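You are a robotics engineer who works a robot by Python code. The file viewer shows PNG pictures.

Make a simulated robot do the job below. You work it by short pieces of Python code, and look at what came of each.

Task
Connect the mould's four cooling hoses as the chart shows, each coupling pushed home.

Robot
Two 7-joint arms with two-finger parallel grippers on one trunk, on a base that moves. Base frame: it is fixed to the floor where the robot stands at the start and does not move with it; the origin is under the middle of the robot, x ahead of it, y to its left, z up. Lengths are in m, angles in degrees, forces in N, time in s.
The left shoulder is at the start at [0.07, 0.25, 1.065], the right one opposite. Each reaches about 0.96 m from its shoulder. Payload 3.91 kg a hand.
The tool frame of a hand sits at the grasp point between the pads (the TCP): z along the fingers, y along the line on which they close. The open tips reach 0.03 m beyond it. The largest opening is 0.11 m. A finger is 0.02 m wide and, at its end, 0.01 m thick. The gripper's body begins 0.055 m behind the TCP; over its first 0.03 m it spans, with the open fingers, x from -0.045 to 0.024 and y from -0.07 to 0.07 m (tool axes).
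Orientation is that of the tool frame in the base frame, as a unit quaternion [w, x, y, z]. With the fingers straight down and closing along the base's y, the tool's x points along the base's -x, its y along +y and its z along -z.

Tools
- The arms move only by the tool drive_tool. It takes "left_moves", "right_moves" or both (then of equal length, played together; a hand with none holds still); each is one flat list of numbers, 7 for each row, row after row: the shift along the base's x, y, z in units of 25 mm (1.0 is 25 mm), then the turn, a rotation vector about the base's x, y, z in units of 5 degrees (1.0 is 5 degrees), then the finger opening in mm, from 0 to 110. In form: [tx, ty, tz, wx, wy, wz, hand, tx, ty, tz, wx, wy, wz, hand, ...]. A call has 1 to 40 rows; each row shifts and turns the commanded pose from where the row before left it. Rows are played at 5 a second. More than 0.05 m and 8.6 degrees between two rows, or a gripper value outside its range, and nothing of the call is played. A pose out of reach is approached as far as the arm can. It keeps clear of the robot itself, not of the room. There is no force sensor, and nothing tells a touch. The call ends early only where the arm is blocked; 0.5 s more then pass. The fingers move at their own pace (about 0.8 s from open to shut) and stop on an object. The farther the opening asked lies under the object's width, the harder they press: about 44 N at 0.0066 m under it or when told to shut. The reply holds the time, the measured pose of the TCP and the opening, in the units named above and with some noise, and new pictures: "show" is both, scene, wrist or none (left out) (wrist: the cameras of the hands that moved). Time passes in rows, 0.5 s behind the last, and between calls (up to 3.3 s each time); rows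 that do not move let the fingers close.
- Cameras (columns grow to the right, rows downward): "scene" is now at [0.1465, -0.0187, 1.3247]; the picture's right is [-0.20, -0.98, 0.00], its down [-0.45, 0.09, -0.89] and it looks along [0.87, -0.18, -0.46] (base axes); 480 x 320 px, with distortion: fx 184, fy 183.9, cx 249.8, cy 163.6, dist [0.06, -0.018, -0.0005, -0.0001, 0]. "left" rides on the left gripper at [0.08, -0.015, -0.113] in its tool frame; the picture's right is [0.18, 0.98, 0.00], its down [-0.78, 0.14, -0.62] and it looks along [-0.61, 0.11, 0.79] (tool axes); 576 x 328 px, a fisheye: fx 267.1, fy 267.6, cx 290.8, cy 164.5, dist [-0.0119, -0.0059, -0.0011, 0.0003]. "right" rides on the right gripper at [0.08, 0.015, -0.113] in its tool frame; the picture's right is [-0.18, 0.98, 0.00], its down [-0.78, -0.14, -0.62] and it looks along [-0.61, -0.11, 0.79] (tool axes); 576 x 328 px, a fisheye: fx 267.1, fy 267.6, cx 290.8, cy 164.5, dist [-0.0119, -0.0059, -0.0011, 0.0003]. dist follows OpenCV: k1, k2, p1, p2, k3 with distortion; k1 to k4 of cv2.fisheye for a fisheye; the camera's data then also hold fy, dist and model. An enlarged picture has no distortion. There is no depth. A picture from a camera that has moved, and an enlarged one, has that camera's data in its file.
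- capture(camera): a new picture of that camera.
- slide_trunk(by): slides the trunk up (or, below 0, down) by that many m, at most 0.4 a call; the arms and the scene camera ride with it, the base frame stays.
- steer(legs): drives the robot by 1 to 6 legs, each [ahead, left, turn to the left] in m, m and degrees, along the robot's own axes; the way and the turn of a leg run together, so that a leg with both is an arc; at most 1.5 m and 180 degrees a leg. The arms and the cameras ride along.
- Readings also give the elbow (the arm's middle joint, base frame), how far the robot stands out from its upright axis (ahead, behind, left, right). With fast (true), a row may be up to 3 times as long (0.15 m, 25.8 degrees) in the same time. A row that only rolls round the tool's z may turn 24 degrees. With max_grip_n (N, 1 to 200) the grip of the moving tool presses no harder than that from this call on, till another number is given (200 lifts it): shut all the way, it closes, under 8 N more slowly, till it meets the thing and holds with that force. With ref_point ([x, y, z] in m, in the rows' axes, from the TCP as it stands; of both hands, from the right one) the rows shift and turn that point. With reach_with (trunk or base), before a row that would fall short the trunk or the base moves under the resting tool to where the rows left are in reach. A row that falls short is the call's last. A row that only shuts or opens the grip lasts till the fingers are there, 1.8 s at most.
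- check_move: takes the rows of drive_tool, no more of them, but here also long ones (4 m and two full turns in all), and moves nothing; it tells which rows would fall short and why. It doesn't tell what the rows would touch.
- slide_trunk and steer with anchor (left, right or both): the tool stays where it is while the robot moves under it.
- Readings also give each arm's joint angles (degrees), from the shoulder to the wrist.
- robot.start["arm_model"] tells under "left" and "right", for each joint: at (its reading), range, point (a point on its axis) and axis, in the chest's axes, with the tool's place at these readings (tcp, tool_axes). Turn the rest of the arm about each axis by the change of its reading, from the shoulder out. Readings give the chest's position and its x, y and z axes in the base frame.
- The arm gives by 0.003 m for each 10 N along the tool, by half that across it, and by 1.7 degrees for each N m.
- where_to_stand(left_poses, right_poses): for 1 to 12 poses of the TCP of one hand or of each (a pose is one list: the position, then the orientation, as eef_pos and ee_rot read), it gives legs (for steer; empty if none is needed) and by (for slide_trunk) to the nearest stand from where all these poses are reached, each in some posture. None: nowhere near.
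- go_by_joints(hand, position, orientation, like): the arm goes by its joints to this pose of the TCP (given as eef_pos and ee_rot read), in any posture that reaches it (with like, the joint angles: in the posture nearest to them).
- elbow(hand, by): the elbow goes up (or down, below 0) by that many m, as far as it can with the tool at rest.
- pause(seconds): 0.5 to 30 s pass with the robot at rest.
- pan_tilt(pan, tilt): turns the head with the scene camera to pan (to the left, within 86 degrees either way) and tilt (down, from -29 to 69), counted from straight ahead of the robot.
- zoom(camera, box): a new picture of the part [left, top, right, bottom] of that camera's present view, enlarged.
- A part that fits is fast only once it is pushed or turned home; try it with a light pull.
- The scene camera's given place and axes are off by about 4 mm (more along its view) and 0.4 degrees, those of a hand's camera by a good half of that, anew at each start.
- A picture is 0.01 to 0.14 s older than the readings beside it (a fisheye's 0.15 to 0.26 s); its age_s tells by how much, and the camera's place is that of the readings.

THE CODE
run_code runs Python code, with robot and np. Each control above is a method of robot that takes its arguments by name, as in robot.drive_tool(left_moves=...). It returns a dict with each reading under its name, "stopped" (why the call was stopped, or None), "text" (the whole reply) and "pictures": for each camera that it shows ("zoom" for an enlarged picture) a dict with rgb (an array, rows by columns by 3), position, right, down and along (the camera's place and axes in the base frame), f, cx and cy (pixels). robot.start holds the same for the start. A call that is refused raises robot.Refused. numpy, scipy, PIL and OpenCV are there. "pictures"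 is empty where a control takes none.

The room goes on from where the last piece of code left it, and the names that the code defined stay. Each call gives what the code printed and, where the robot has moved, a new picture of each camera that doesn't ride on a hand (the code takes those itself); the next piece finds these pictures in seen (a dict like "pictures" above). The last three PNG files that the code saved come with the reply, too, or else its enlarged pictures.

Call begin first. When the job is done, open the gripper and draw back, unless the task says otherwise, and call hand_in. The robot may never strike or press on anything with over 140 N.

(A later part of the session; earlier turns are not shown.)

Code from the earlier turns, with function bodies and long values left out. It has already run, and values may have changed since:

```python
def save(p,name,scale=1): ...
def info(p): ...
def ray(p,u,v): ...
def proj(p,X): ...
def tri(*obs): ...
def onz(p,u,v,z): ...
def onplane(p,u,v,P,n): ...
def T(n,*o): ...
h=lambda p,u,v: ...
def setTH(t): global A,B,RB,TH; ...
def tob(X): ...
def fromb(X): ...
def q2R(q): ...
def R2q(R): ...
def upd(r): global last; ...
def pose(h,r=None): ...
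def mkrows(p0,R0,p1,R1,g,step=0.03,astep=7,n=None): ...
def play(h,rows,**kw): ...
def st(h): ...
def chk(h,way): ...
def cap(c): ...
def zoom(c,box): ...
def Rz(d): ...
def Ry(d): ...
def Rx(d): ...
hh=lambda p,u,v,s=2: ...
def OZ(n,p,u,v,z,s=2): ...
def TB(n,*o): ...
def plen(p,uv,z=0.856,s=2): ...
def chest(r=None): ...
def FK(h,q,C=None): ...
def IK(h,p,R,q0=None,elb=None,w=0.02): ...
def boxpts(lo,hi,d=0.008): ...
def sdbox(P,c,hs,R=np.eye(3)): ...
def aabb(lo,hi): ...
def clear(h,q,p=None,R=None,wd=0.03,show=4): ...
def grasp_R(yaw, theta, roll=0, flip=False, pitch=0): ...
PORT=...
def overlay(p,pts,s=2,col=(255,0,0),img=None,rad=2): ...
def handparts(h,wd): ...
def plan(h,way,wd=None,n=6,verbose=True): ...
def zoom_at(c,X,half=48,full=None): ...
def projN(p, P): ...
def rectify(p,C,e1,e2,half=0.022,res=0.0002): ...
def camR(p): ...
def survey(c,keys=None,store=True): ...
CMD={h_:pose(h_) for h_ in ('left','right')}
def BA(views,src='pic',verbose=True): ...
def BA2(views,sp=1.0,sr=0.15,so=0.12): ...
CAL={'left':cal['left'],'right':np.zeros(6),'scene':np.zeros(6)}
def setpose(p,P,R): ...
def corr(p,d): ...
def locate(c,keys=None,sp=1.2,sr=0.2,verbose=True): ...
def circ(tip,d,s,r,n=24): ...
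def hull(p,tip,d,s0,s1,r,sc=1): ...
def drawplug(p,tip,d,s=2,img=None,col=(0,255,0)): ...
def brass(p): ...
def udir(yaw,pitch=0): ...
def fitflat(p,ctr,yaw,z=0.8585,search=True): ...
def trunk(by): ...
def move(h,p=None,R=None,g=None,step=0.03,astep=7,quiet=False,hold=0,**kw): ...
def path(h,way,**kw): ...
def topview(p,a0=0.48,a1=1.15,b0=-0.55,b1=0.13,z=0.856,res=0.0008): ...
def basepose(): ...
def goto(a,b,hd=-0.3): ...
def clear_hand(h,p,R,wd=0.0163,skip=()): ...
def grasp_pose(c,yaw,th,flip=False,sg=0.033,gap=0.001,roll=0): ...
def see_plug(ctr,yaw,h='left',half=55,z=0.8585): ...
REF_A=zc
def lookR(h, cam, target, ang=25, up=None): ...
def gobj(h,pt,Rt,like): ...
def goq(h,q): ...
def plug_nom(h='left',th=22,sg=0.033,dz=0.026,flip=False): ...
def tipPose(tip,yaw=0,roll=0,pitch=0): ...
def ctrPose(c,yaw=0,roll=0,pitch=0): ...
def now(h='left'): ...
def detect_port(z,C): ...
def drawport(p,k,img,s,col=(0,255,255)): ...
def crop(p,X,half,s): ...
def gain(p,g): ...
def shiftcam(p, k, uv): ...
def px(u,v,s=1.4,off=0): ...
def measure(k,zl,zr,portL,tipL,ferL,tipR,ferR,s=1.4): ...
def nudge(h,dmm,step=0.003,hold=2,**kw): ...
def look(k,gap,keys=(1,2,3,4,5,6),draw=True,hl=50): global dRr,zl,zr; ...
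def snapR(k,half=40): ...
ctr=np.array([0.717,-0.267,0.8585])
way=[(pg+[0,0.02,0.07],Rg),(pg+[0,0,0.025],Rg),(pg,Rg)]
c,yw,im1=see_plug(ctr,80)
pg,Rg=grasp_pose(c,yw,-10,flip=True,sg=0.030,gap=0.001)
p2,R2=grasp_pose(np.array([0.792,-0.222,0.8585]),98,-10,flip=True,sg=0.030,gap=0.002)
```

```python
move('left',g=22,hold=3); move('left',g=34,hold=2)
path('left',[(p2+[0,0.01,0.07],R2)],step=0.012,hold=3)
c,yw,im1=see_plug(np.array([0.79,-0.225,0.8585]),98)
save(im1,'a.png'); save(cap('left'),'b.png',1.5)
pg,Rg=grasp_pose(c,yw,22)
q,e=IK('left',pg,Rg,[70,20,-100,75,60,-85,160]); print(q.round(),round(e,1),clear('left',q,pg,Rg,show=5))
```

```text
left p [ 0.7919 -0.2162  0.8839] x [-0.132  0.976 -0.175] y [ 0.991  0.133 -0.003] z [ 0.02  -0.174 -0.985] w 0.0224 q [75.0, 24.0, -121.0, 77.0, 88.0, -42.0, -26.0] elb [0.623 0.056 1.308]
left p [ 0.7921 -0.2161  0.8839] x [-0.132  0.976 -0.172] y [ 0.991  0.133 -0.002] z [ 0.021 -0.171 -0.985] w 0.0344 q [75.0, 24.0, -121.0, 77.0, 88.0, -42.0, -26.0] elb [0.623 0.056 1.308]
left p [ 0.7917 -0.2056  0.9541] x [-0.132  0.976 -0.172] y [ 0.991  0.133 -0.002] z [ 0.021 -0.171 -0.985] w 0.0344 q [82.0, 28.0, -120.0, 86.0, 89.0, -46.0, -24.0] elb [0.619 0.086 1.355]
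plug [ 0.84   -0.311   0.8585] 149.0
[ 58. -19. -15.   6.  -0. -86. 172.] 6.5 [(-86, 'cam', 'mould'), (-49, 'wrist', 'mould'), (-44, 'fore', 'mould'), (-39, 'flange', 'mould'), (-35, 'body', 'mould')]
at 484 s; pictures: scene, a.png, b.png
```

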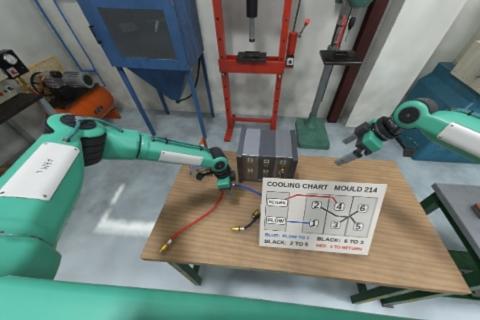

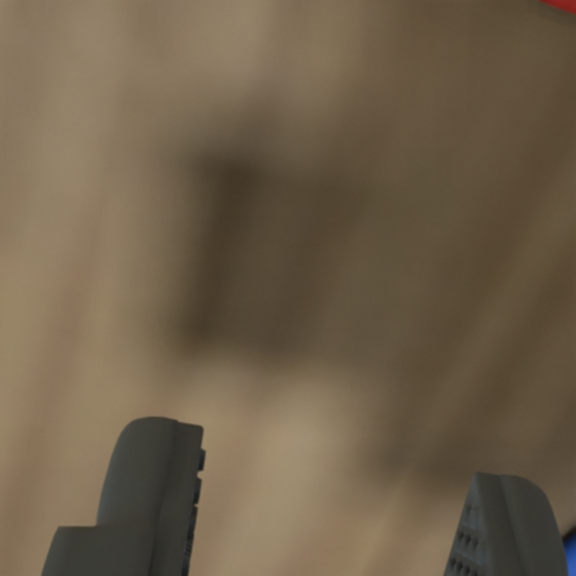

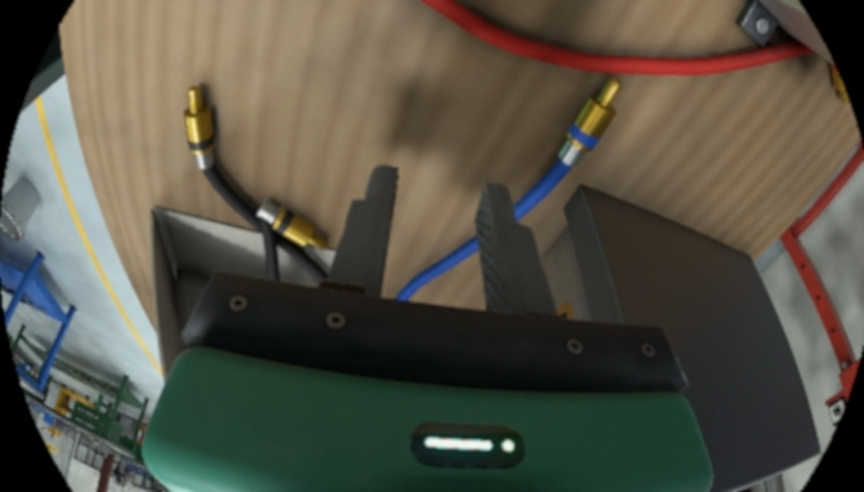

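```python
Rv=grasp_R(0,-15,15)
way=[(np.array([0.77,-0.21,1.0]),grasp_R(140,0,0,True)),(np.array([0.745,-0.255,0.99]),Rv)]
plan('left',way)
path('left',way,step=0.015,astep=5,hold=2); now()
z1=corr(zoom_at('left',[0.72,-0.31,0.86],half=60),CAL['left']); save(z1,'a.png',1.5)
zs=zoom_at('right',[0.72,-0.31,0.86],half=40); save(cap('left'),'b.png',1.5)
save(topview(z1,a0=0.64,a1=0.80,b0=-0.39,b1=-0.23,res=0.00025,z=0.86),'c.png')
```

```text
plan [ 0.77 -0.21  1.  ] err 0.0 q [88.0, 26.0, -122.0, 92.0, 87.0, -57.0, 28.0] min (37, 'body', 'plateL')
 plan [ 0.745 -0.255  0.99 ] err 0.0 q [81.0, 26.0, -114.0, 85.0, 107.0, -57.0, 48.0] min (45, 'body', 'chart')
left p [ 0.7715 -0.2099  1.0016] x [-0.764  0.645  0.004] y [0.645 0.764 0.004] z [-0.001  0.006 -1.   ] w 0.0344 q [89.0, 26.0, -122.0, 93.0, 86.0, -58.0, 28.0] elb [0.632 0.072 1.393]
left p [ 0.7463 -0.2541  0.9921] x [-0.967  0.063  0.247] y [-0.002  0.966 -0.257] z [-0.255 -0.249 -0.934] w 0.0344 q [81.0, 27.0, -114.0, 86.0, 106.0, -57.0, 49.0] elb [0.626 0.071 1.35 ]
  clear [(45, 'body', 'chart'), (77, 'fing', 'chart'), (77, 'body', 'plateL'), (83, 'wrist', 'plateL')]
at 489 s; pictures: scene, a.png, b.png, c.png
```

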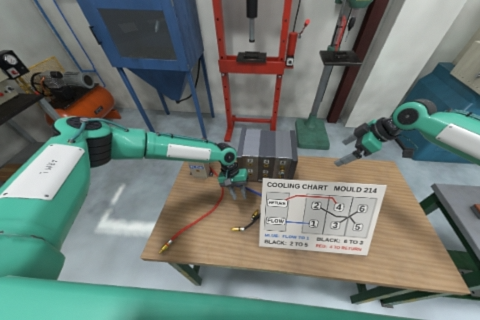

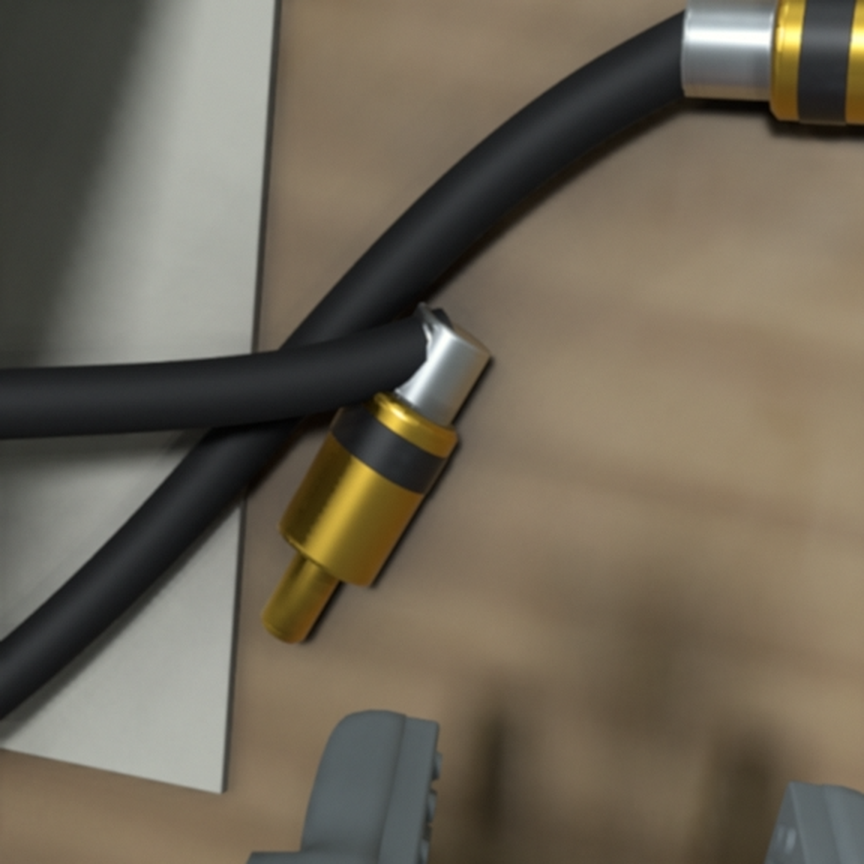

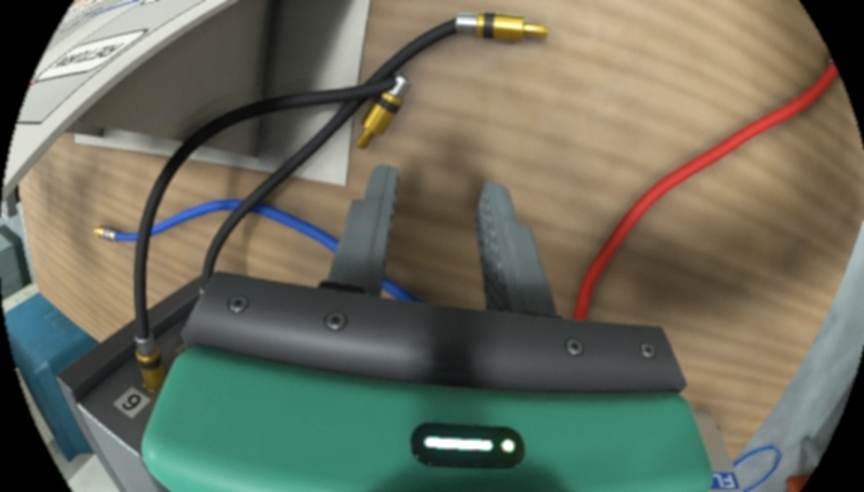

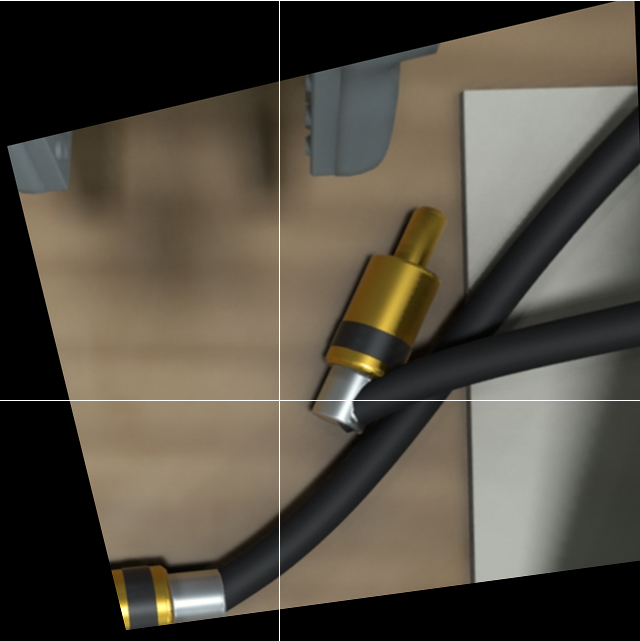

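```python
c,yw=fitflat(z1,np.array([0.72,-0.326]),-25); print(c,yw)
F=c-udir(yw)*0.027; print('F',F)
def gp(c,yaw,th,roll,flip=False,sg=0.033,gap=0.001,wd=0.026):
    R=grasp_R(yaw,th,roll,flip); a=c+udir(yaw)*(0.031-sg)
    K=np.array([[x,y,0.03] for x in (-.01,.01) for y in (-wd/2-.007,wd/2+.007)])@R.T
    dz=(0.85+gap-a[2]-K[:,2].min())/(-R[2,2])
    return a-R[:,2]*dz,R,dz
def cl(p,R,wd=0.026):
    q,e=IK('left',p,R); return round(e),q.round().tolist(),[x for x in clear('left',q,p,R,wd=wd,show=4) if x[2]!='bench'][:2]
for th in (-20,-10):
    for ro in (10,18):
        p,R,dz=gp(c,yw,th,ro,sg=0.006,wd=0.02); print('nose',th,ro,round(dz,4),cl(p,R))
for y_ in (0,15,30):
  for th in (-20,-10,0):
    for ro in (0,12):
        p,R,dz=gp(F+udir(y_)*0.027,y_,th,ro); print(y_,th,ro,round(dz,4),cl(p,R)[2])
```

```text
[ 0.7207 -0.3263  0.8585] -24.008031570066102
F [ 0.696  -0.3153  0.8585]
nose -20 10 0.0287 (0, [69.0, 3.0, -115.0, 53.0, 107.0, -70.0, 21.0], [(17, 'wrist', 'mould'), (26, 'cam', 'chart')])
nose -20 18 0.0311 (0, [67.0, 5.0, -111.0, 51.0, 111.0, -71.0, 13.0], [(7, 'wrist', 'mould'), (9, 'wrist', 'plateL')])
nose -10 10 0.0271 (0, [71.0, 8.0, -117.0, 65.0, 100.0, -58.0, 29.0], [(-1, 'wrist', 'chart'), (22, 'fore', 'chart')])
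nose -10 18 0.0294 (0, [68.0, 11.0, -113.0, 63.0, 105.0, -58.0, 21.0], [(24, 'wrist', 'chart'), (27, 'wrist', 'plateL')])
0 -20 0 0.0257 [(2, 'cam', 'chart'), (5, 'wrist', 'chart')]
0 -20 12 0.03 [(32, 'wrist', 'chart'), (33, 'wrist', 'plateL')]
0 -10 0 0.0241 [(-22, 'wrist', 'chart'), (2, 'cam', 'chart')]
0 -10 12 0.0283 [(19, 'wrist', 'chart'), (28, 'body', 'chart')]
0 0 0 0.0225 [(-17, 'wrist', 'chart'), (-11, 'fore', 'chart')]
0 0 12 0.0266 [(7, 'body', 'chart'), (25, 'wrist', 'chart')]
15 -20 0 0.0257 [(-3, 'cam', 'chart'), (16, 'wrist', 'chart')]
15 -20 12 0.03 [(31, 'cam', 'chart'), (46, 'wrist', 'chart')]
15 -10 0 0.0241 [(-8, 'wrist', 'chart'), (-3, 'cam', 'chart')]
15 -10 12 0.0283 [(26, 'cam', 'chart'), (33, 'wrist', 'chart')]
15 0 0 0.0225 [(-10, 'wrist', 'chart'), (-5, 'fore', 'chart')]
15 0 12 0.0266 [(16, 'body', 'chart'), (22, 'cam', 'chart')]
30 -20 0 0.0257 [(-4, 'cam', 'chart'), (30, 'wrist', 'chart')]
30 -20 12 0.03 [(25, 'cam', 'chart'), (60, 'wrist', 'chart')]
30 -10 0 0.0241 [(-4, 'cam', 'chart'), (6, 'wrist', 'chart')]
30 -10 12 0.0283 [(18, 'cam', 'chart'), (44, 'body', 'chart')]
30 0 0 0.0225 [(-4, 'wrist', 'chart'), (-4, 'cam', 'chart')]
30 0 12 0.0266 [(11, 'cam', 'chart'), (23, 'body', 'chart')]
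at 489 s; pictures: none, as the robot has not moved
```

```python
def fork(y_): 
    p,R,dz=gp(F+udir(y_)*0.027,y_,-15,13,sg=0.003,wd=0.02,gap=0.0015); return p,R
p,R=fork(yw)
way=[(p+[0,0.015,0.04],R),(p+[0,0,0.015],R)]
plan('left',way+[(p,R)],wd=0.02)
for y_ in (-24,-10,5,20,30): print(cl(*fork(y_),wd=0.02))
path('left',way,g=20,step=0.012,astep=4,hold=2); now()
z2=corr(zoom('left',[220,50,360,190]),CAL['left']); c2,yw2=fitflat(z2,c,yw); print(c2,yw2)
save(drawplug(z2,c2+udir(yw2)*0.031,udir(yw2),s=1),'a.png',1.3)
```

```text
plan [ 0.756 -0.32   0.926] err 0.0 q [73.0, 10.0, -114.0, 66.0, 106.0, -65.0, 25.0] min (15, 'wrist', 'chart')
 plan [ 0.756 -0.335  0.901] err 0.0 q [71.0, 7.0, -114.0, 60.0, 106.0, -65.0, 23.0] min (13, 'wrist', 'chart')
 plan [ 0.756 -0.335  0.886] err 0.0 q [69.0, 6.0, -114.0, 58.0, 106.0, -64.0, 22.0] min (1, 'fing', 'bench')
(0, [69.0, 6.0, -114.0, 58.0, 106.0, -64.0, 22.0], [(23, 'wrist', 'chart'), (25, 'wrist', 'mould')])
(0, [69.0, 10.0, -114.0, 62.0, 106.0, -59.0, 34.0], [(17, 'wrist', 'plateL'), (29, 'wrist', 'mould')])
(0, [70.0, 15.0, -115.0, 67.0, 106.0, -53.0, 48.0], [(25, 'wrist', 'plateL'), (37, 'cam', 'chart')])
(0, [71.0, 19.0, -116.0, 73.0, 103.0, -46.0, 65.0], [(34, 'cam', 'chart'), (43, 'wrist', 'plateL')])
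(0, [71.0, 21.0, -118.0, 77.0, 100.0, -41.0, 77.0], [(32, 'cam', 'chart'), (59, 'wrist', 'plateL')])
left p [ 0.7572 -0.3199  0.9267] x [-0.857  0.447  0.257] y [ 0.397  0.89  -0.225] z [-0.329 -0.091 -0.94 ] w 0.0203 q [74.0, 11.0, -114.0, 68.0, 106.0, -66.0, 26.0] elb [ 0.646 -0.031  1.299]
left p [ 0.7579 -0.3339  0.9016] x [-0.857  0.447  0.257] y [ 0.397  0.89  -0.225] z [-0.329 -0.091 -0.94 ] w 0.0203 q [72.0, 8.0, -115.0, 62.0, 106.0, -64.0, 24.0] elb [ 0.641 -0.055  1.279]
  clear [(16, 'fing', 'bench'), (17, 'wrist', 'chart'), (24, 'wrist', 'mould'), (28, 'wrist', 'plateL')]
[ 0.7197 -0.3251  0.8585] -24.524688083020244
at 492 s; pictures: scene, a.png
```

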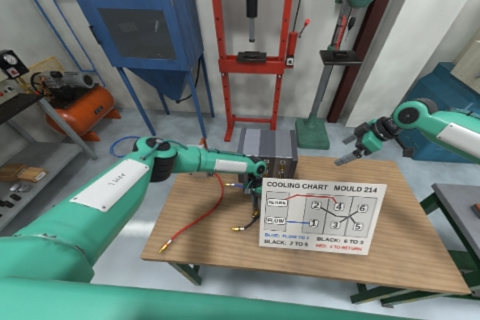

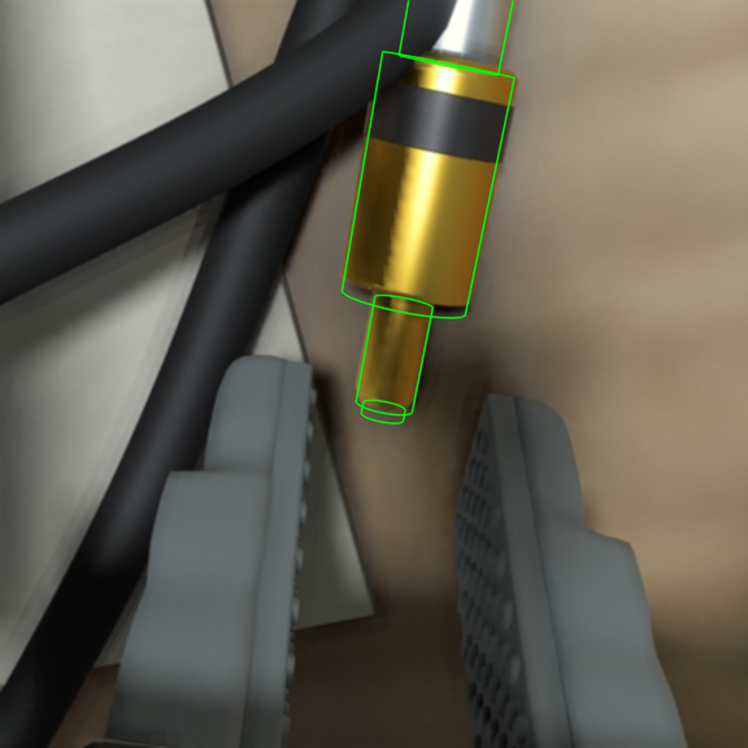

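```python
F=c2-udir(yw2)*0.027
def fork(y_): 
    p,R,dz=gp(F+udir(y_)*0.027,y_,-15,13,sg=0.005,wd=0.02,gap=0.001); return p,R
path('left',[fork(yw2)],step=0.006,hold=1)
path('left',[fork(y_) for y_ in (-10,5,22)],step=0.004,astep=4); now()
z2=corr(zoom('left',[220,50,360,190]),CAL['left']); c3,yw3=fitflat(z2,F+udir(15)*0.027,15); print(c3,yw3)
save(drawplug(z2,c3+udir(yw3)*0.031,udir(yw3),s=1),'a.png',1.3)
```

```text
left p [ 0.7545 -0.3335  0.8864] x [-0.852  0.456  0.258] y [ 0.406  0.886 -0.225] z [-0.331 -0.087 -0.94 ] w 0.0203 q [70.0, 7.0, -115.0, 61.0, 106.0, -64.0, 23.0] elb [ 0.637 -0.06   1.272]
left p [ 0.7571 -0.3176  0.8864] x [-0.94   0.228  0.253] y [ 0.172  0.959 -0.225] z [-0.294 -0.168 -0.941] w 0.0203 q [70.0, 11.0, -115.0, 64.0, 106.0, -58.0, 35.0] elb [ 0.637 -0.028  1.277]
left p [ 0.7564 -0.3014  0.8864] x [-0.967 -0.022  0.255] y [-0.081  0.971 -0.227] z [-0.243 -0.24  -0.94 ] w 0.0203 q [71.0, 16.0, -115.0, 69.0, 105.0, -53.0, 50.0] elb [0.631 0.001 1.278]
left p [ 0.7508 -0.2829  0.8875] x [-0.918 -0.304  0.253] y [-0.361  0.905 -0.225] z [-0.161 -0.298 -0.941] w 0.0202 q [72.0, 20.0, -118.0, 76.0, 102.0, -44.0, 68.0] elb [0.626 0.03  1.29 ]
  clear [(2, 'fing', 'bench'), (37, 'cam', 'chart'), (47, 'wrist', 'plateL'), (65, 'wrist', 'chart')]
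[ 0.7189 -0.307   0.8585] 12.306545188407103
at 497 s; pictures: scene, a.png
```

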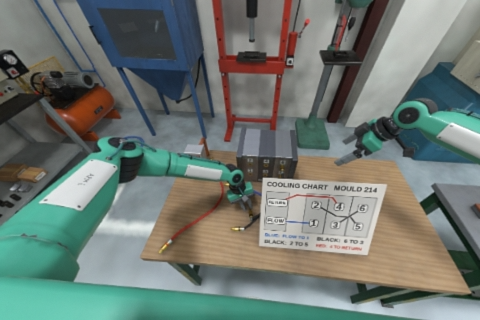

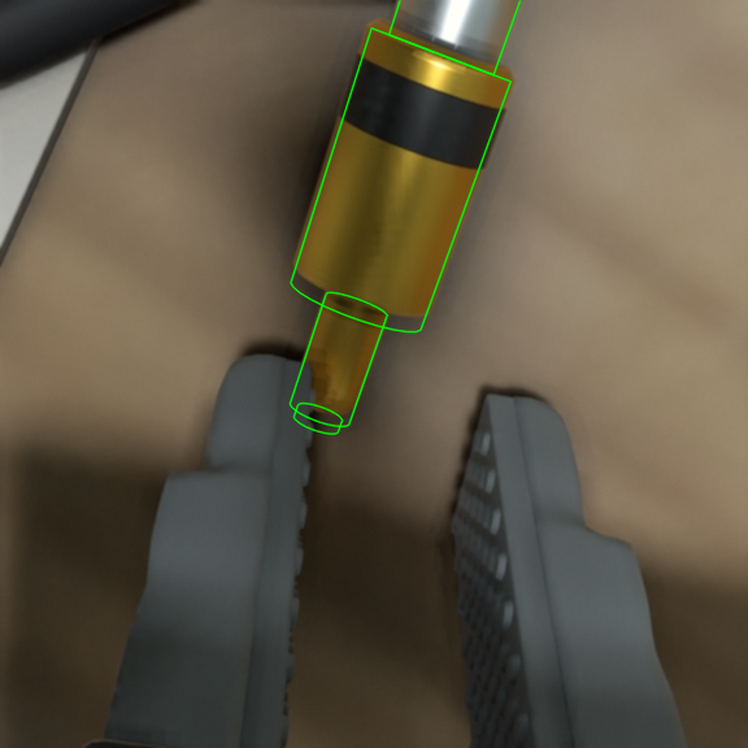

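```python
P,R=CMD['left']
path('left',[(P+[0,-0.003,0.025],R)],step=0.008,g=28)
def gp(c,yaw,th,roll,flip=False,sg=0.033,gap=0.001,wd=0.026):
    R=grasp_R(yaw,th,roll,flip); a=c+udir(yaw)*(0.031-sg)
    K=np.array([[x,y,0.03] for x in (-.01,.01) for y in (-wd/2-.007,wd/2+.007)])@R.T
    dz=(0.85+gap-a[2]-K[:,2].min())/(-R[2,2])
    xh=R[:,0]*[1,1,0]
    return a-R[:,2]*dz+0.003*xh,R,dz
p,R,dz=gp(c3,yw3,-14,8,gap=0.0); print(dz,cl(p,R))
path('left',[(p+[0,0,0.022],R)],step=0.008,astep=4,hold=3); now()
c,yw,im=see_plug(c3,yw3); save(im,'a.png',1.3)
```

```text
left p [ 0.7501 -0.2873  0.9121] x [-0.919 -0.304  0.252] y [-0.361  0.905 -0.223] z [-0.161 -0.296 -0.942] w 0.0286 q [75.0, 21.0, -118.0, 79.0, 103.0, -45.0, 70.0] elb [0.633 0.033 1.307]
0.02654383851690806 (0, [74.0, 15.0, -122.0, 77.0, 100.0, -48.0, 68.0], [(21, 'cam', 'chart'), (21, 'wrist', 'chart')])
left p [ 0.7208 -0.3015  0.9076] x [-0.954 -0.174  0.244] y [-0.213  0.967 -0.141] z [-0.212 -0.186 -0.959] w 0.0286 q [76.0, 17.0, -121.0, 81.0, 100.0, -50.0, 70.0] elb [0.642 0.011 1.313]
  clear [(23, 'wrist', 'chart'), (23, 'fing', 'bench'), (24, 'cam', 'chart'), (31, 'body', 'chart')]
plug [ 0.7175 -0.3076  0.8585] 12.1
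at 500 s; pictures: scene, a.png
```

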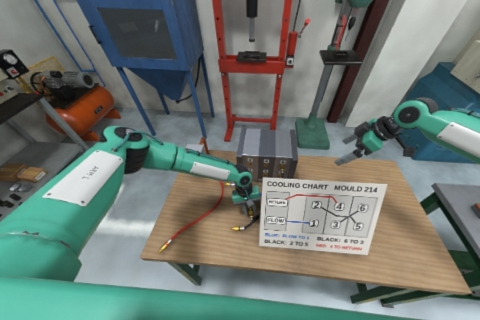

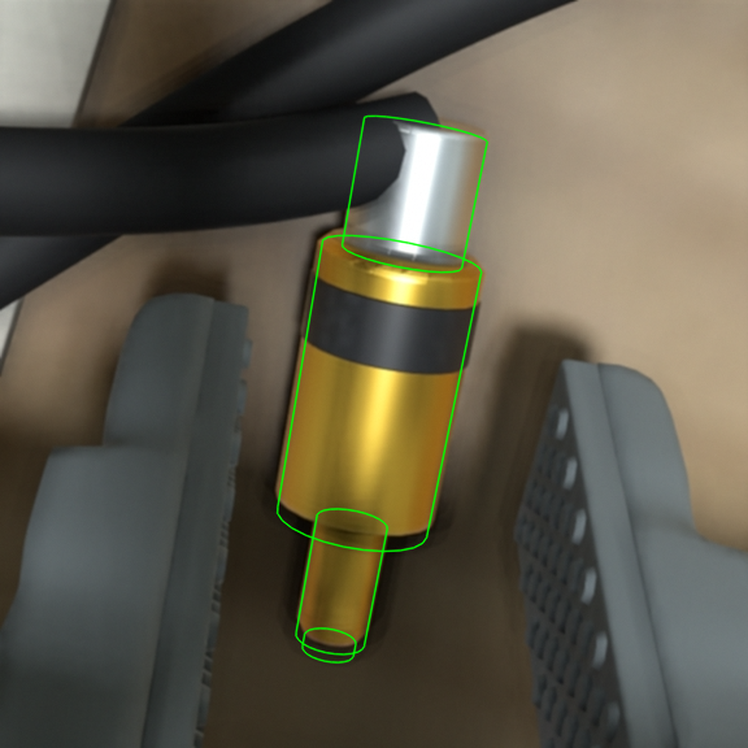

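```python
p,R,dz=gp(c,yw,-14,8,gap=0.0,sg=0.031)
path('left',[(p,R)],step=0.006,hold=2); now()
za=zoom('left',[220,60,360,200])
move('left',g=0,hold=2)
zb=zoom('left',[220,60,360,200])
save(np.hstack([za['rgb'],zb['rgb']]),'a.png')
```

```text
left p [ 0.719  -0.3034  0.8837] x [-0.955 -0.171  0.241] y [-0.208  0.968 -0.138] z [-0.21  -0.182 -0.961] w 0.0286 q [74.0, 16.0, -122.0, 78.0, 100.0, -48.0, 68.0] elb [ 0.637 -0.002  1.299]
  clear [(-1, 'fing', 'bench'), (21, 'wrist', 'chart'), (21, 'cam', 'chart'), (38, 'flange', 'chart')]
left p [ 0.719  -0.3034  0.8838] x [-0.955 -0.171  0.241] y [-0.208  0.968 -0.138] z [-0.21  -0.182 -0.961] w 0.0161 q [74.0, 16.0, -122.0, 78.0, 100.0, -48.0, 68.0] elb [ 0.637 -0.002  1.299]
at 503 s; pictures: scene, a.png
```

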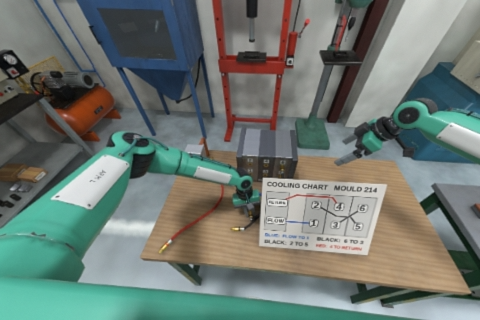

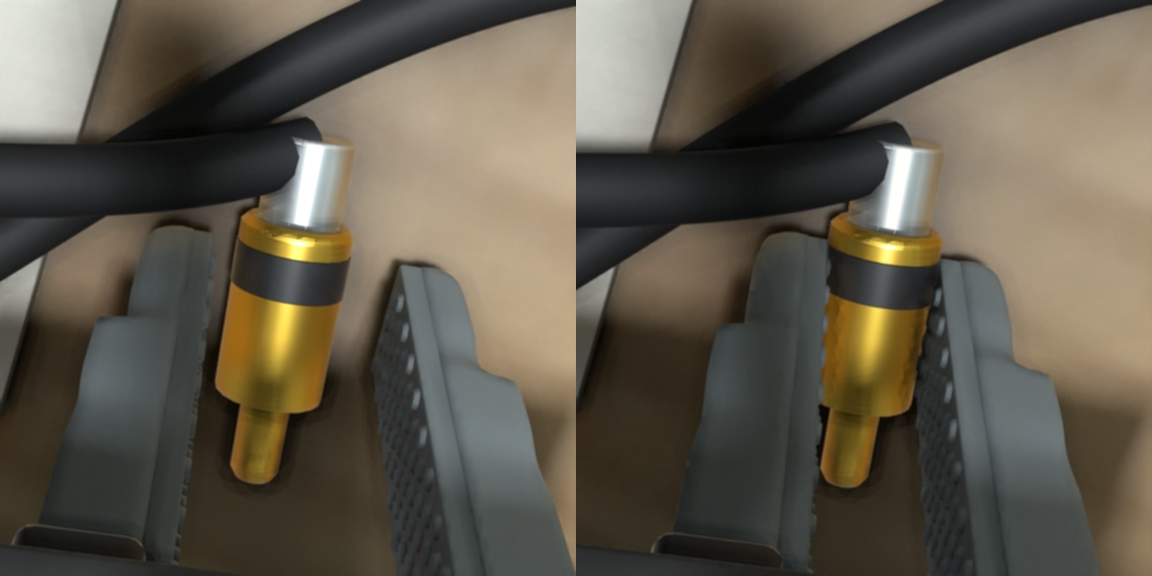

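```python
P,R=CMD['left']; DZ=0.0262; gpt=P+R[:,2]*DZ; print(gpt)
def about(g,yaw,th,roll,flip=False):
    R=grasp_R(yaw,th,roll,flip); return np.asarray(g,float)-R[:,2]*DZ,R
g2=np.array([0.757,-0.255,gpt[2]])
way=[about(gpt+[0.003,0.01,0.02],yw,-14,8),about(g2+[0,0,0.02],0,-14,3),about(g2+[0,0,0.001],0,-14,0)]
piv=[about(g2+[0,0,0.0005],0,t,0) for t in (-5,5,15,24)]
plan('left',way+piv,wd=0.0164)
for p,R in [way[-1]]+piv: print(cl(p,R,wd=.0164))
```

```text
[ 0.7147 -0.3081  0.8588]
 plan [ 0.723 -0.293  0.904] err 0.0 q [76.0, 17.0, -121.0, 79.0, 101.0, -49.0, 68.0] min (3, 'fing', 'bench')
 plan [ 0.763 -0.254  0.904] err 0.0 q [76.0, 16.0, -121.0, 70.0, 104.0, -59.0, 50.0] min (20, 'fing', 'bench')
 plan [ 0.763 -0.255  0.885] err 0.0 q [75.0, 13.0, -122.0, 67.0, 103.0, -60.0, 51.0] min (4, 'fing', 'bench')
 plan [ 0.759 -0.255  0.885] err 0.0 q [77.0, 14.0, -126.0, 75.0, 92.0, -51.0, 63.0] min (4, 'fing', 'bench')
 plan [ 0.755 -0.255  0.885] err 0.0 q [80.0, 15.0, -131.0, 83.0, 76.0, -45.0, 79.0] min (5, 'fing', 'bench')
 plan [ 0.75  -0.255  0.885] err 0.0 q [79.0, 15.0, -132.0, 88.0, 56.0, -46.0, 97.0] min (3, 'fing', 'bench')
 plan [ 0.746 -0.255  0.883] err 0.0 q [77.0, 16.0, -132.0, 92.0, 39.0, -50.0, 109.0] min (2, 'fing', 'bench')
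(0, [75.0, 13.0, -122.0, 67.0, 103.0, -60.0, 51.0], [(17, 'wrist', 'plateL'), (33, 'wrist', 'mould')])
(0, [78.0, 14.0, -127.0, 75.0, 93.0, -51.0, 62.0], [(39, 'wrist', 'chart'), (48, 'wrist', 'plateL')])
(0, [79.0, 15.0, -129.0, 83.0, 76.0, -46.0, 79.0], [(41, 'wrist', 'chart'), (42, 'body', 'chart')])
(0, [75.0, 19.0, -125.0, 88.0, 54.0, -50.0, 93.0], [(30, 'body', 'chart'), (45, 'wrist', 'chart')])
(0, [71.0, 21.0, -121.0, 92.0, 37.0, -55.0, 101.0], [(25, 'body', 'chart'), (42, 'wrist', 'chart')])
at 503 s; pictures: none, as the robot has not moved
```

```python
path('left',way,step=0.006,astep=3,hold=1); now()
ims=[zoom('left',[220,60,360,200])['rgb']]
move('left',g=0,hold=4,max_grip_n=6)
path('left',piv[:2],step=0.004,astep=2); ims.append(zoom('left',[220,60,360,200])['rgb'])
path('left',piv[2:],step=0.004,astep=2,hold=2); ims.append(zoom('left',[220,60,360,200])['rgb']); now()
save(np.hstack(ims),'a.png',0.85)
```

```text
left p [ 0.7244 -0.2937  0.9039] x [-0.955 -0.171  0.241] y [-0.208  0.968 -0.138] z [-0.21  -0.182 -0.961] w 0.0161 q [76.0, 18.0, -121.0, 80.0, 100.0, -50.0, 68.0] elb [0.633 0.015 1.31 ]
left p [ 0.7658 -0.2537  0.904 ] x [-0.97   0.013  0.241] y [ 0.     0.999 -0.053] z [-0.241 -0.051 -0.969] w 0.0161 q [77.0, 16.0, -122.0, 72.0, 103.0, -58.0, 51.0] elb [0.641 0.003 1.316]
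left p [ 0.7652 -0.2551  0.8872] x [-0.971  0.001  0.239] y [0.001 1.    0.   ] z [-0.239  0.001 -0.971] w 0.0161 q [76.0, 14.0, -123.0, 69.0, 102.0, -59.0, 52.0] elb [ 0.641 -0.012  1.304]
  clear [(6, 'fing', 'bench'), (16, 'wrist', 'plateL'), (32, 'wrist', 'mould'), (39, 'fore', 'plateL')]
left p [ 0.7638 -0.2536  0.8863] x [-0.971  0.001  0.239] y [0.001 1.    0.   ] z [-0.239  0.001 -0.971] w 0.0174 q [76.0, 14.0, -123.0, 69.0, 102.0, -59.0, 52.0] elb [ 0.641 -0.012  1.304]
left p [ 0.7604 -0.2553  0.8879] x [-0.996  0.002  0.094] y [0.002 1.    0.002] z [-0.094  0.002 -0.996] w 0.0174 q [78.0, 15.0, -126.0, 77.0, 92.0, -52.0, 63.0] elb [ 0.645 -0.005  1.321]
left p [ 0.7555 -0.2547  0.8884] x [-0.996 -0.    -0.09 ] y [-0.     1.    -0.003] z [ 0.09  -0.003 -0.996] w 0.0174 q [78.0, 17.0, -126.0, 84.0, 73.0, -48.0, 79.0] elb [0.64  0.015 1.321]
left p [ 0.7523 -0.2549  0.8858] x [-0.966  0.006 -0.257] y [0.006 1.    0.002] z [ 0.257  0.    -0.966] w 0.0174 q [75.0, 20.0, -124.0, 89.0, 53.0, -51.0, 92.0] elb [0.632 0.028 1.302]
left p [ 0.7465 -0.2547  0.8853] x [-0.914  0.    -0.405] y [-0.     1.     0.001] z [ 0.405  0.001 -0.914] w 0.0174 q [73.0, 20.0, -124.0, 93.0, 37.0, -55.0, 104.0] elb [0.626 0.034 1.293]
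  clear [(4, 'fing', 'bench'), (25, 'body', 'chart'), (42, 'wrist', 'chart'), (54, 'fore', 'chart')]
at 514 s; pictures: scene, a.png
```

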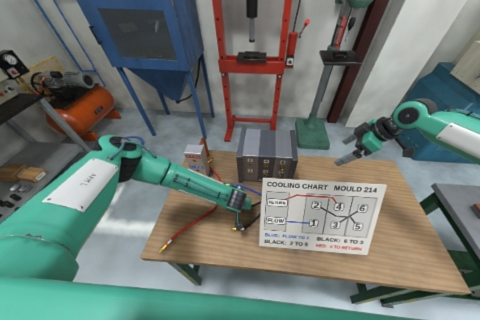

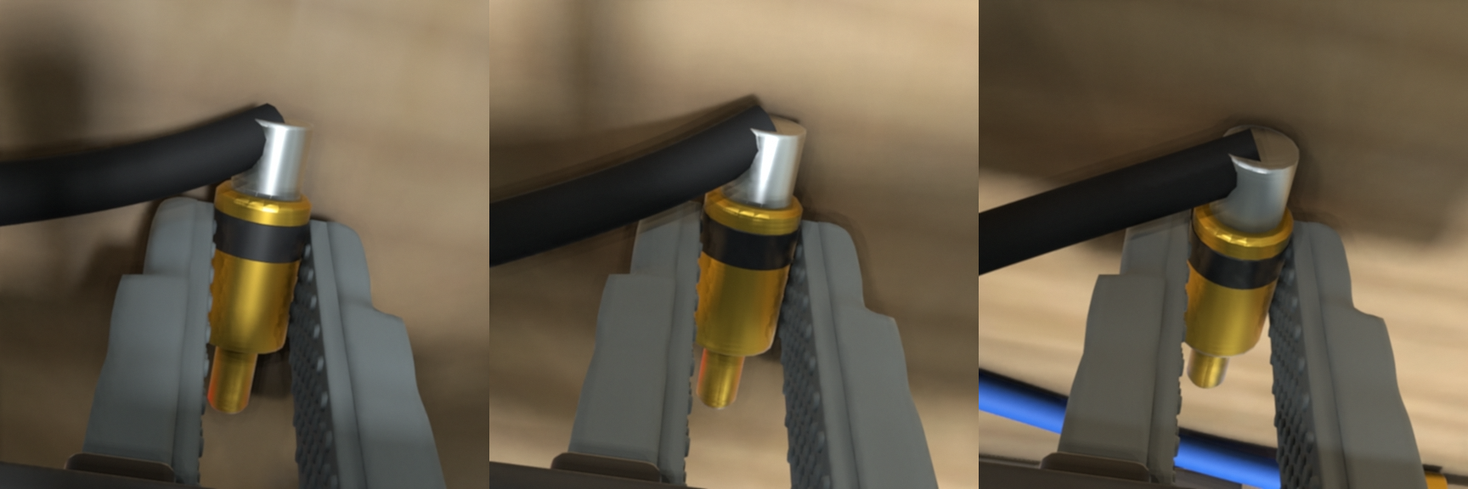

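```python
ims=[REF_A['rgb']]
nudge('left',[0,0,-1.5],step=0.001); ims.append(zoom('left',[220,70,360,210])['rgb'])
nudge('left',[0,0,-1.5],step=0.001); ims.append(zoom('left',[220,70,360,210])['rgb'])
print(CMD['left'][0])
save(np.hstack(ims),'a.png',0.85)
```

```text
left p [ 0.7491 -0.2546  0.8835] x [-0.913  0.002 -0.409] y [0.002 1.    0.002] z [ 0.409  0.001 -0.913] w 0.0174 q [73.0, 20.0, -124.0, 93.0, 37.0, -54.0, 104.0] elb [0.628 0.033 1.294]
left p [ 0.7489 -0.2547  0.8833] x [-0.912  0.002 -0.411] y [0.002 1.    0.002] z [ 0.411  0.001 -0.912] w 0.0174 q [73.0, 20.0, -124.0, 93.0, 37.0, -54.0, 104.0] elb [0.627 0.033 1.29 ]
[ 0.7463 -0.255   0.8803]
at 516 s; pictures: scene, a.png
```

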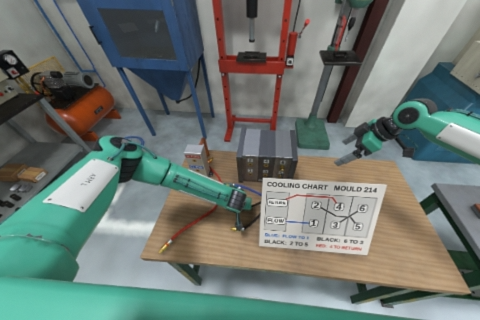

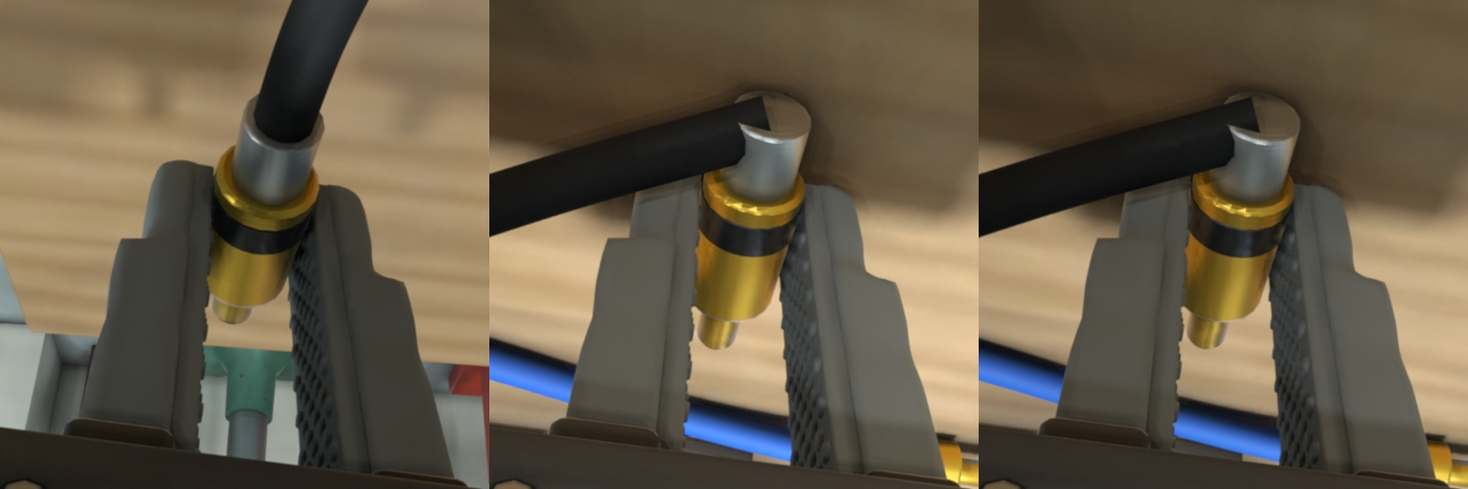

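```python
g3=g2+[0,0,-0.002]
pv=[about(g3,0,31,0)]; print(cl(*pv[0],wd=.0174))
path('left',pv,step=0.003,astep=1.5,hold=2); now()
ims=[REF_A['rgb'],zoom('left',[220,70,360,210])['rgb']]
move('left',g=0,hold=4,max_grip_n=200)
ims.append(zoom('left',[220,70,360,210])['rgb'])
save(np.hstack(ims),'a.png',0.85)
```

```text
(0, [70.0, 20.0, -124.0, 94.0, 25.0, -58.0, 111.0], [(24, 'body', 'chart'), (43, 'wrist', 'chart')])
left p [ 0.7448 -0.2561  0.8823] x [-0.857  0.005 -0.515] y [ 0.005  1.    -0.   ] z [ 0.515 -0.003 -0.857] w 0.0174 q [70.0, 21.0, -124.0, 95.0, 25.0, -58.0, 110.0] elb [0.621 0.036 1.277]
  clear [(1, 'fing', 'bench'), (23, 'body', 'chart'), (43, 'wrist', 'chart'), (58, 'flange', 'chart')]
left p [ 0.7448 -0.2559  0.8822] x [-0.857  0.002 -0.515] y [ 0.004  1.    -0.003] z [ 0.515 -0.004 -0.857] w 0.0164 q [70.0, 21.0, -124.0, 95.0, 25.0, -58.0, 110.0] elb [0.619 0.038 1.277]
at 519 s; pictures: scene, a.png
```

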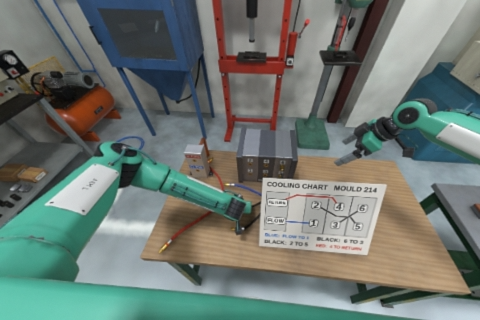

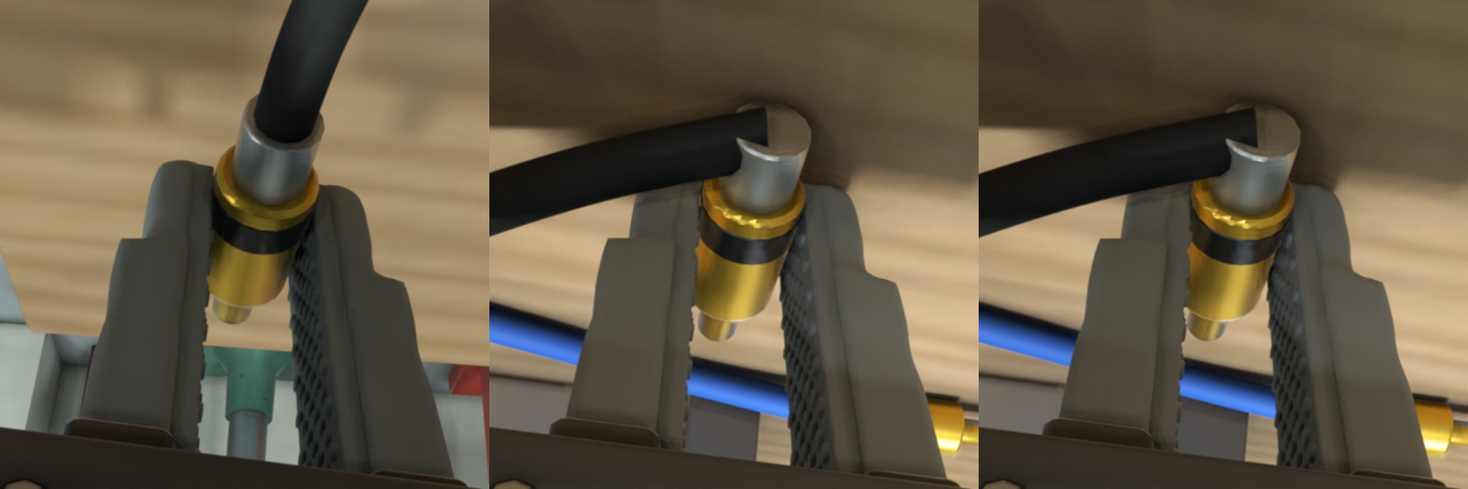

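```python
po,Ro=lookR('right',np.array([0.79,-0.57,1.29]),[0.88,-0.37,0.93],20)
way=[(po+[0,-0.03,0.03],Ro),(po,Ro)]
plan('right',way); path('right',way,hold=1)
G=dict(th=20,sg=0.033,dz=0.026,flip=False)
wayL=[about(g3+[0.005,0,0.03],0,28,0),ctrPose([0.80,-0.28,0.925],0,20),ctrPose([0.825,-0.315,0.93],0,35)]
plan('left',wayL,wd=.0164)
path('left',wayL,step=0.006,astep=3,hold=1); now()
upd(robot.pause(seconds=0.5))
dRr,v,imR=locate('right',keys=[1,2,3,4],sp=2)
T=np.array([0.858,-0.315,0.93]); d=udir(0)
zl=gain(corr(zoom_at('left',T-d*0.022,half=55),CAL['left']),.7); z_=corr(zoom_at('right',T-d*0.028,half=40),dRr); zr=gain(crop(z_,T-d*0.028,170,288.01/170),.7)
save(np.hstack([drawplug(zl,T,d,s=1),drawplug(zr,T,d,s=1)]),'b.png',1.4); save(cap('right'),'a.png',1.5)
```

```text
plan [ 0.845 -0.514  1.225] err 0.0 q [87.0, 39.0, -87.0, 92.0, 90.0, -81.0, -13.0] min (61, 'fing', 'chart')
 plan [ 0.845 -0.484  1.195] err 0.0 q [85.0, 36.0, -88.0, 91.0, 88.0, -78.0, -11.0] min (62, 'fing', 'chart')
right p [ 0.8469 -0.5094  1.2256] x [-0.398 -0.896 -0.199] y [-0.914  0.406  0.001] z [ 0.079  0.182 -0.98 ] w 0.1099 q [88.0, 39.0, -86.0, 92.0, 91.0, -81.0, -13.0] elb [ 0.588 -0.828  1.401]
right p [ 0.8476 -0.48    1.1952] x [-0.4   -0.894 -0.2  ] y [-0.913  0.408  0.   ] z [ 0.081  0.183 -0.98 ] w 0.1099 q [85.0, 36.0, -88.0, 91.0, 88.0, -78.0, -11.0] elb [ 0.6   -0.806  1.389]
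 plan [ 0.75  -0.255  0.91 ] err 0.0 q [73.0, 21.0, -123.0, 96.0, 32.0, -58.0, 106.0] min (6, 'fing', 'bench')
 plan [ 0.791 -0.272  0.948] err 0.0 q [77.0, 27.0, -120.0, 92.0, 49.0, -34.0, 95.0] min (27, 'body', 'chart')
 plan [ 0.816 -0.301  0.95 ] err 0.0 q [74.0, 26.0, -118.0, 86.0, 54.0, -17.0, 92.0] min (47, 'body', 'chart')
left p [ 0.7511 -0.2533  0.9102] x [-0.883  0.002 -0.469] y [0.002 1.    0.001] z [ 0.469 -0.    -0.883] w 0.0164 q [73.0, 22.0, -123.0, 97.0, 32.0, -58.0, 106.0] elb [0.624 0.045 1.3  ]
left p [ 0.7928 -0.273   0.9478] x [-0.939 -0.115 -0.324] y [ 0.004  0.939 -0.344] z [ 0.344 -0.324 -0.881] w 0.0164 q [78.0, 27.0, -120.0, 93.0, 49.0, -34.0, 96.0] elb [0.621 0.075 1.33 ]
left p [ 0.817  -0.3003  0.9501] x [-0.941 -0.191 -0.28 ] y [ 0.005  0.818 -0.574] z [ 0.339 -0.542 -0.769] w 0.0164 q [74.0, 27.0, -116.0, 87.0, 54.0, -18.0, 91.0] elb [0.612 0.074 1.308]
  clear [(53, 'body', 'plateL'), (56, 'body', 'chart'), (60, 'cam', 'chart'), (63, 'fing', 'bench')]
locate right [1, 2, 3, 4] [-0.03  0.74 -1.4  -0.08 -0.2   0.01] res 0.09
at 529 s; pictures: scene, b.png, a.png
```

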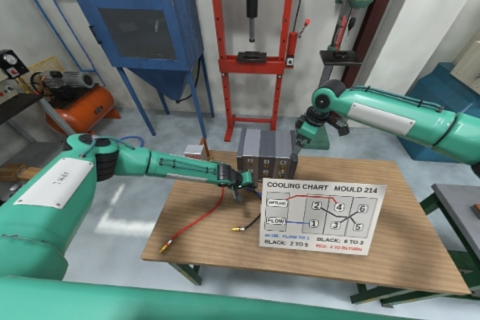

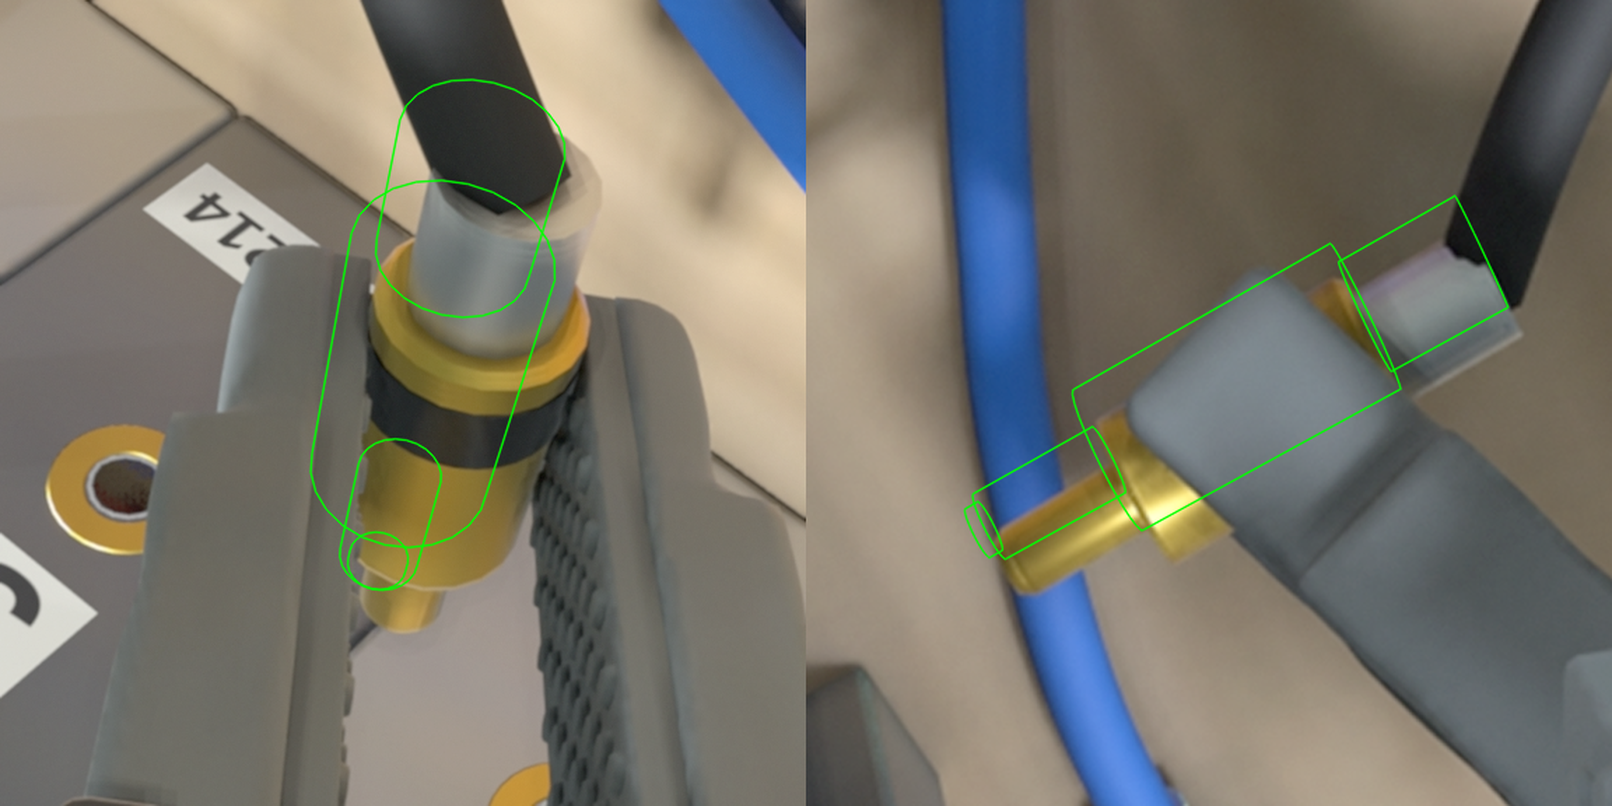

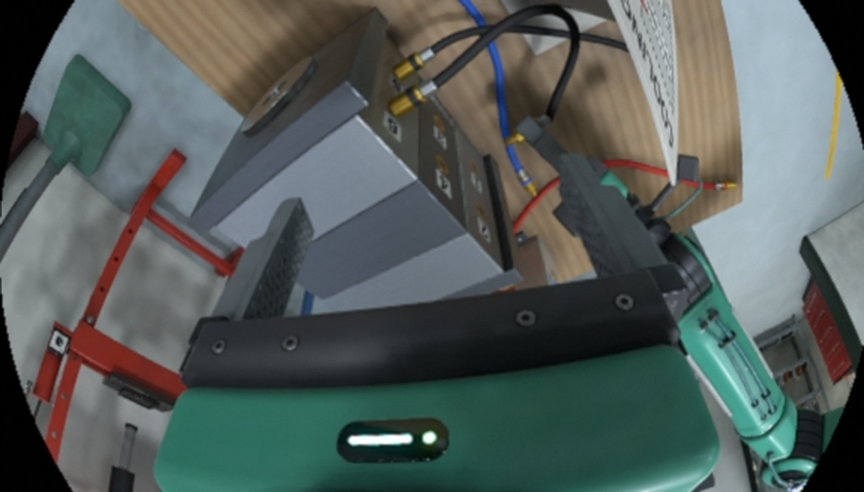

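```python
t,d=measure(3,zl,zr,None,(399,599),(514,180),(1010,567),(1488,286))
P,R=CMD['left']; dl=R.T@d; print('dir in tool',dl,'theta',np.degrees(np.arctan2(dl[2],-dl[0])),'tip in tool',R.T@(t-P))
for th,ro in ((20,32),(20,38),(20,45)):
    R=grasp_R(0,th,ro); print(th,ro,[clear_hand('left',PORT[3]-[b_,0,0]-R[:,2]*0.026,R,skip=('fing',))[:2] for b_ in (0.019,0.042)])
```

```text
tip-port mm [-50.1  53.1  17.3] [0.1, 0.1] [0.0, 0.0] len 56.8 yaw 0.8 pitch 1.7
dir in tool [-0.9502 -0.0051  0.3117] theta 18.159329575443675 tip in tool [-0.0313  0.0025  0.0326]
20 32 [[(6, 'body', 'mould'), (13, 'body', 'plateL')], [(23, 'cam', 'chart'), (29, 'body', 'mould')]]
20 38 [[(6, 'body', 'mould'), (8, 'body', 'plateL')], [(28, 'body', 'plateL'), (29, 'body', 'mould')]]
20 45 [[(4, 'body', 'plateL'), (6, 'body', 'mould')], [(24, 'body', 'plateL'), (29, 'body', 'mould')]]
at 529 s; pictures: b.png
```

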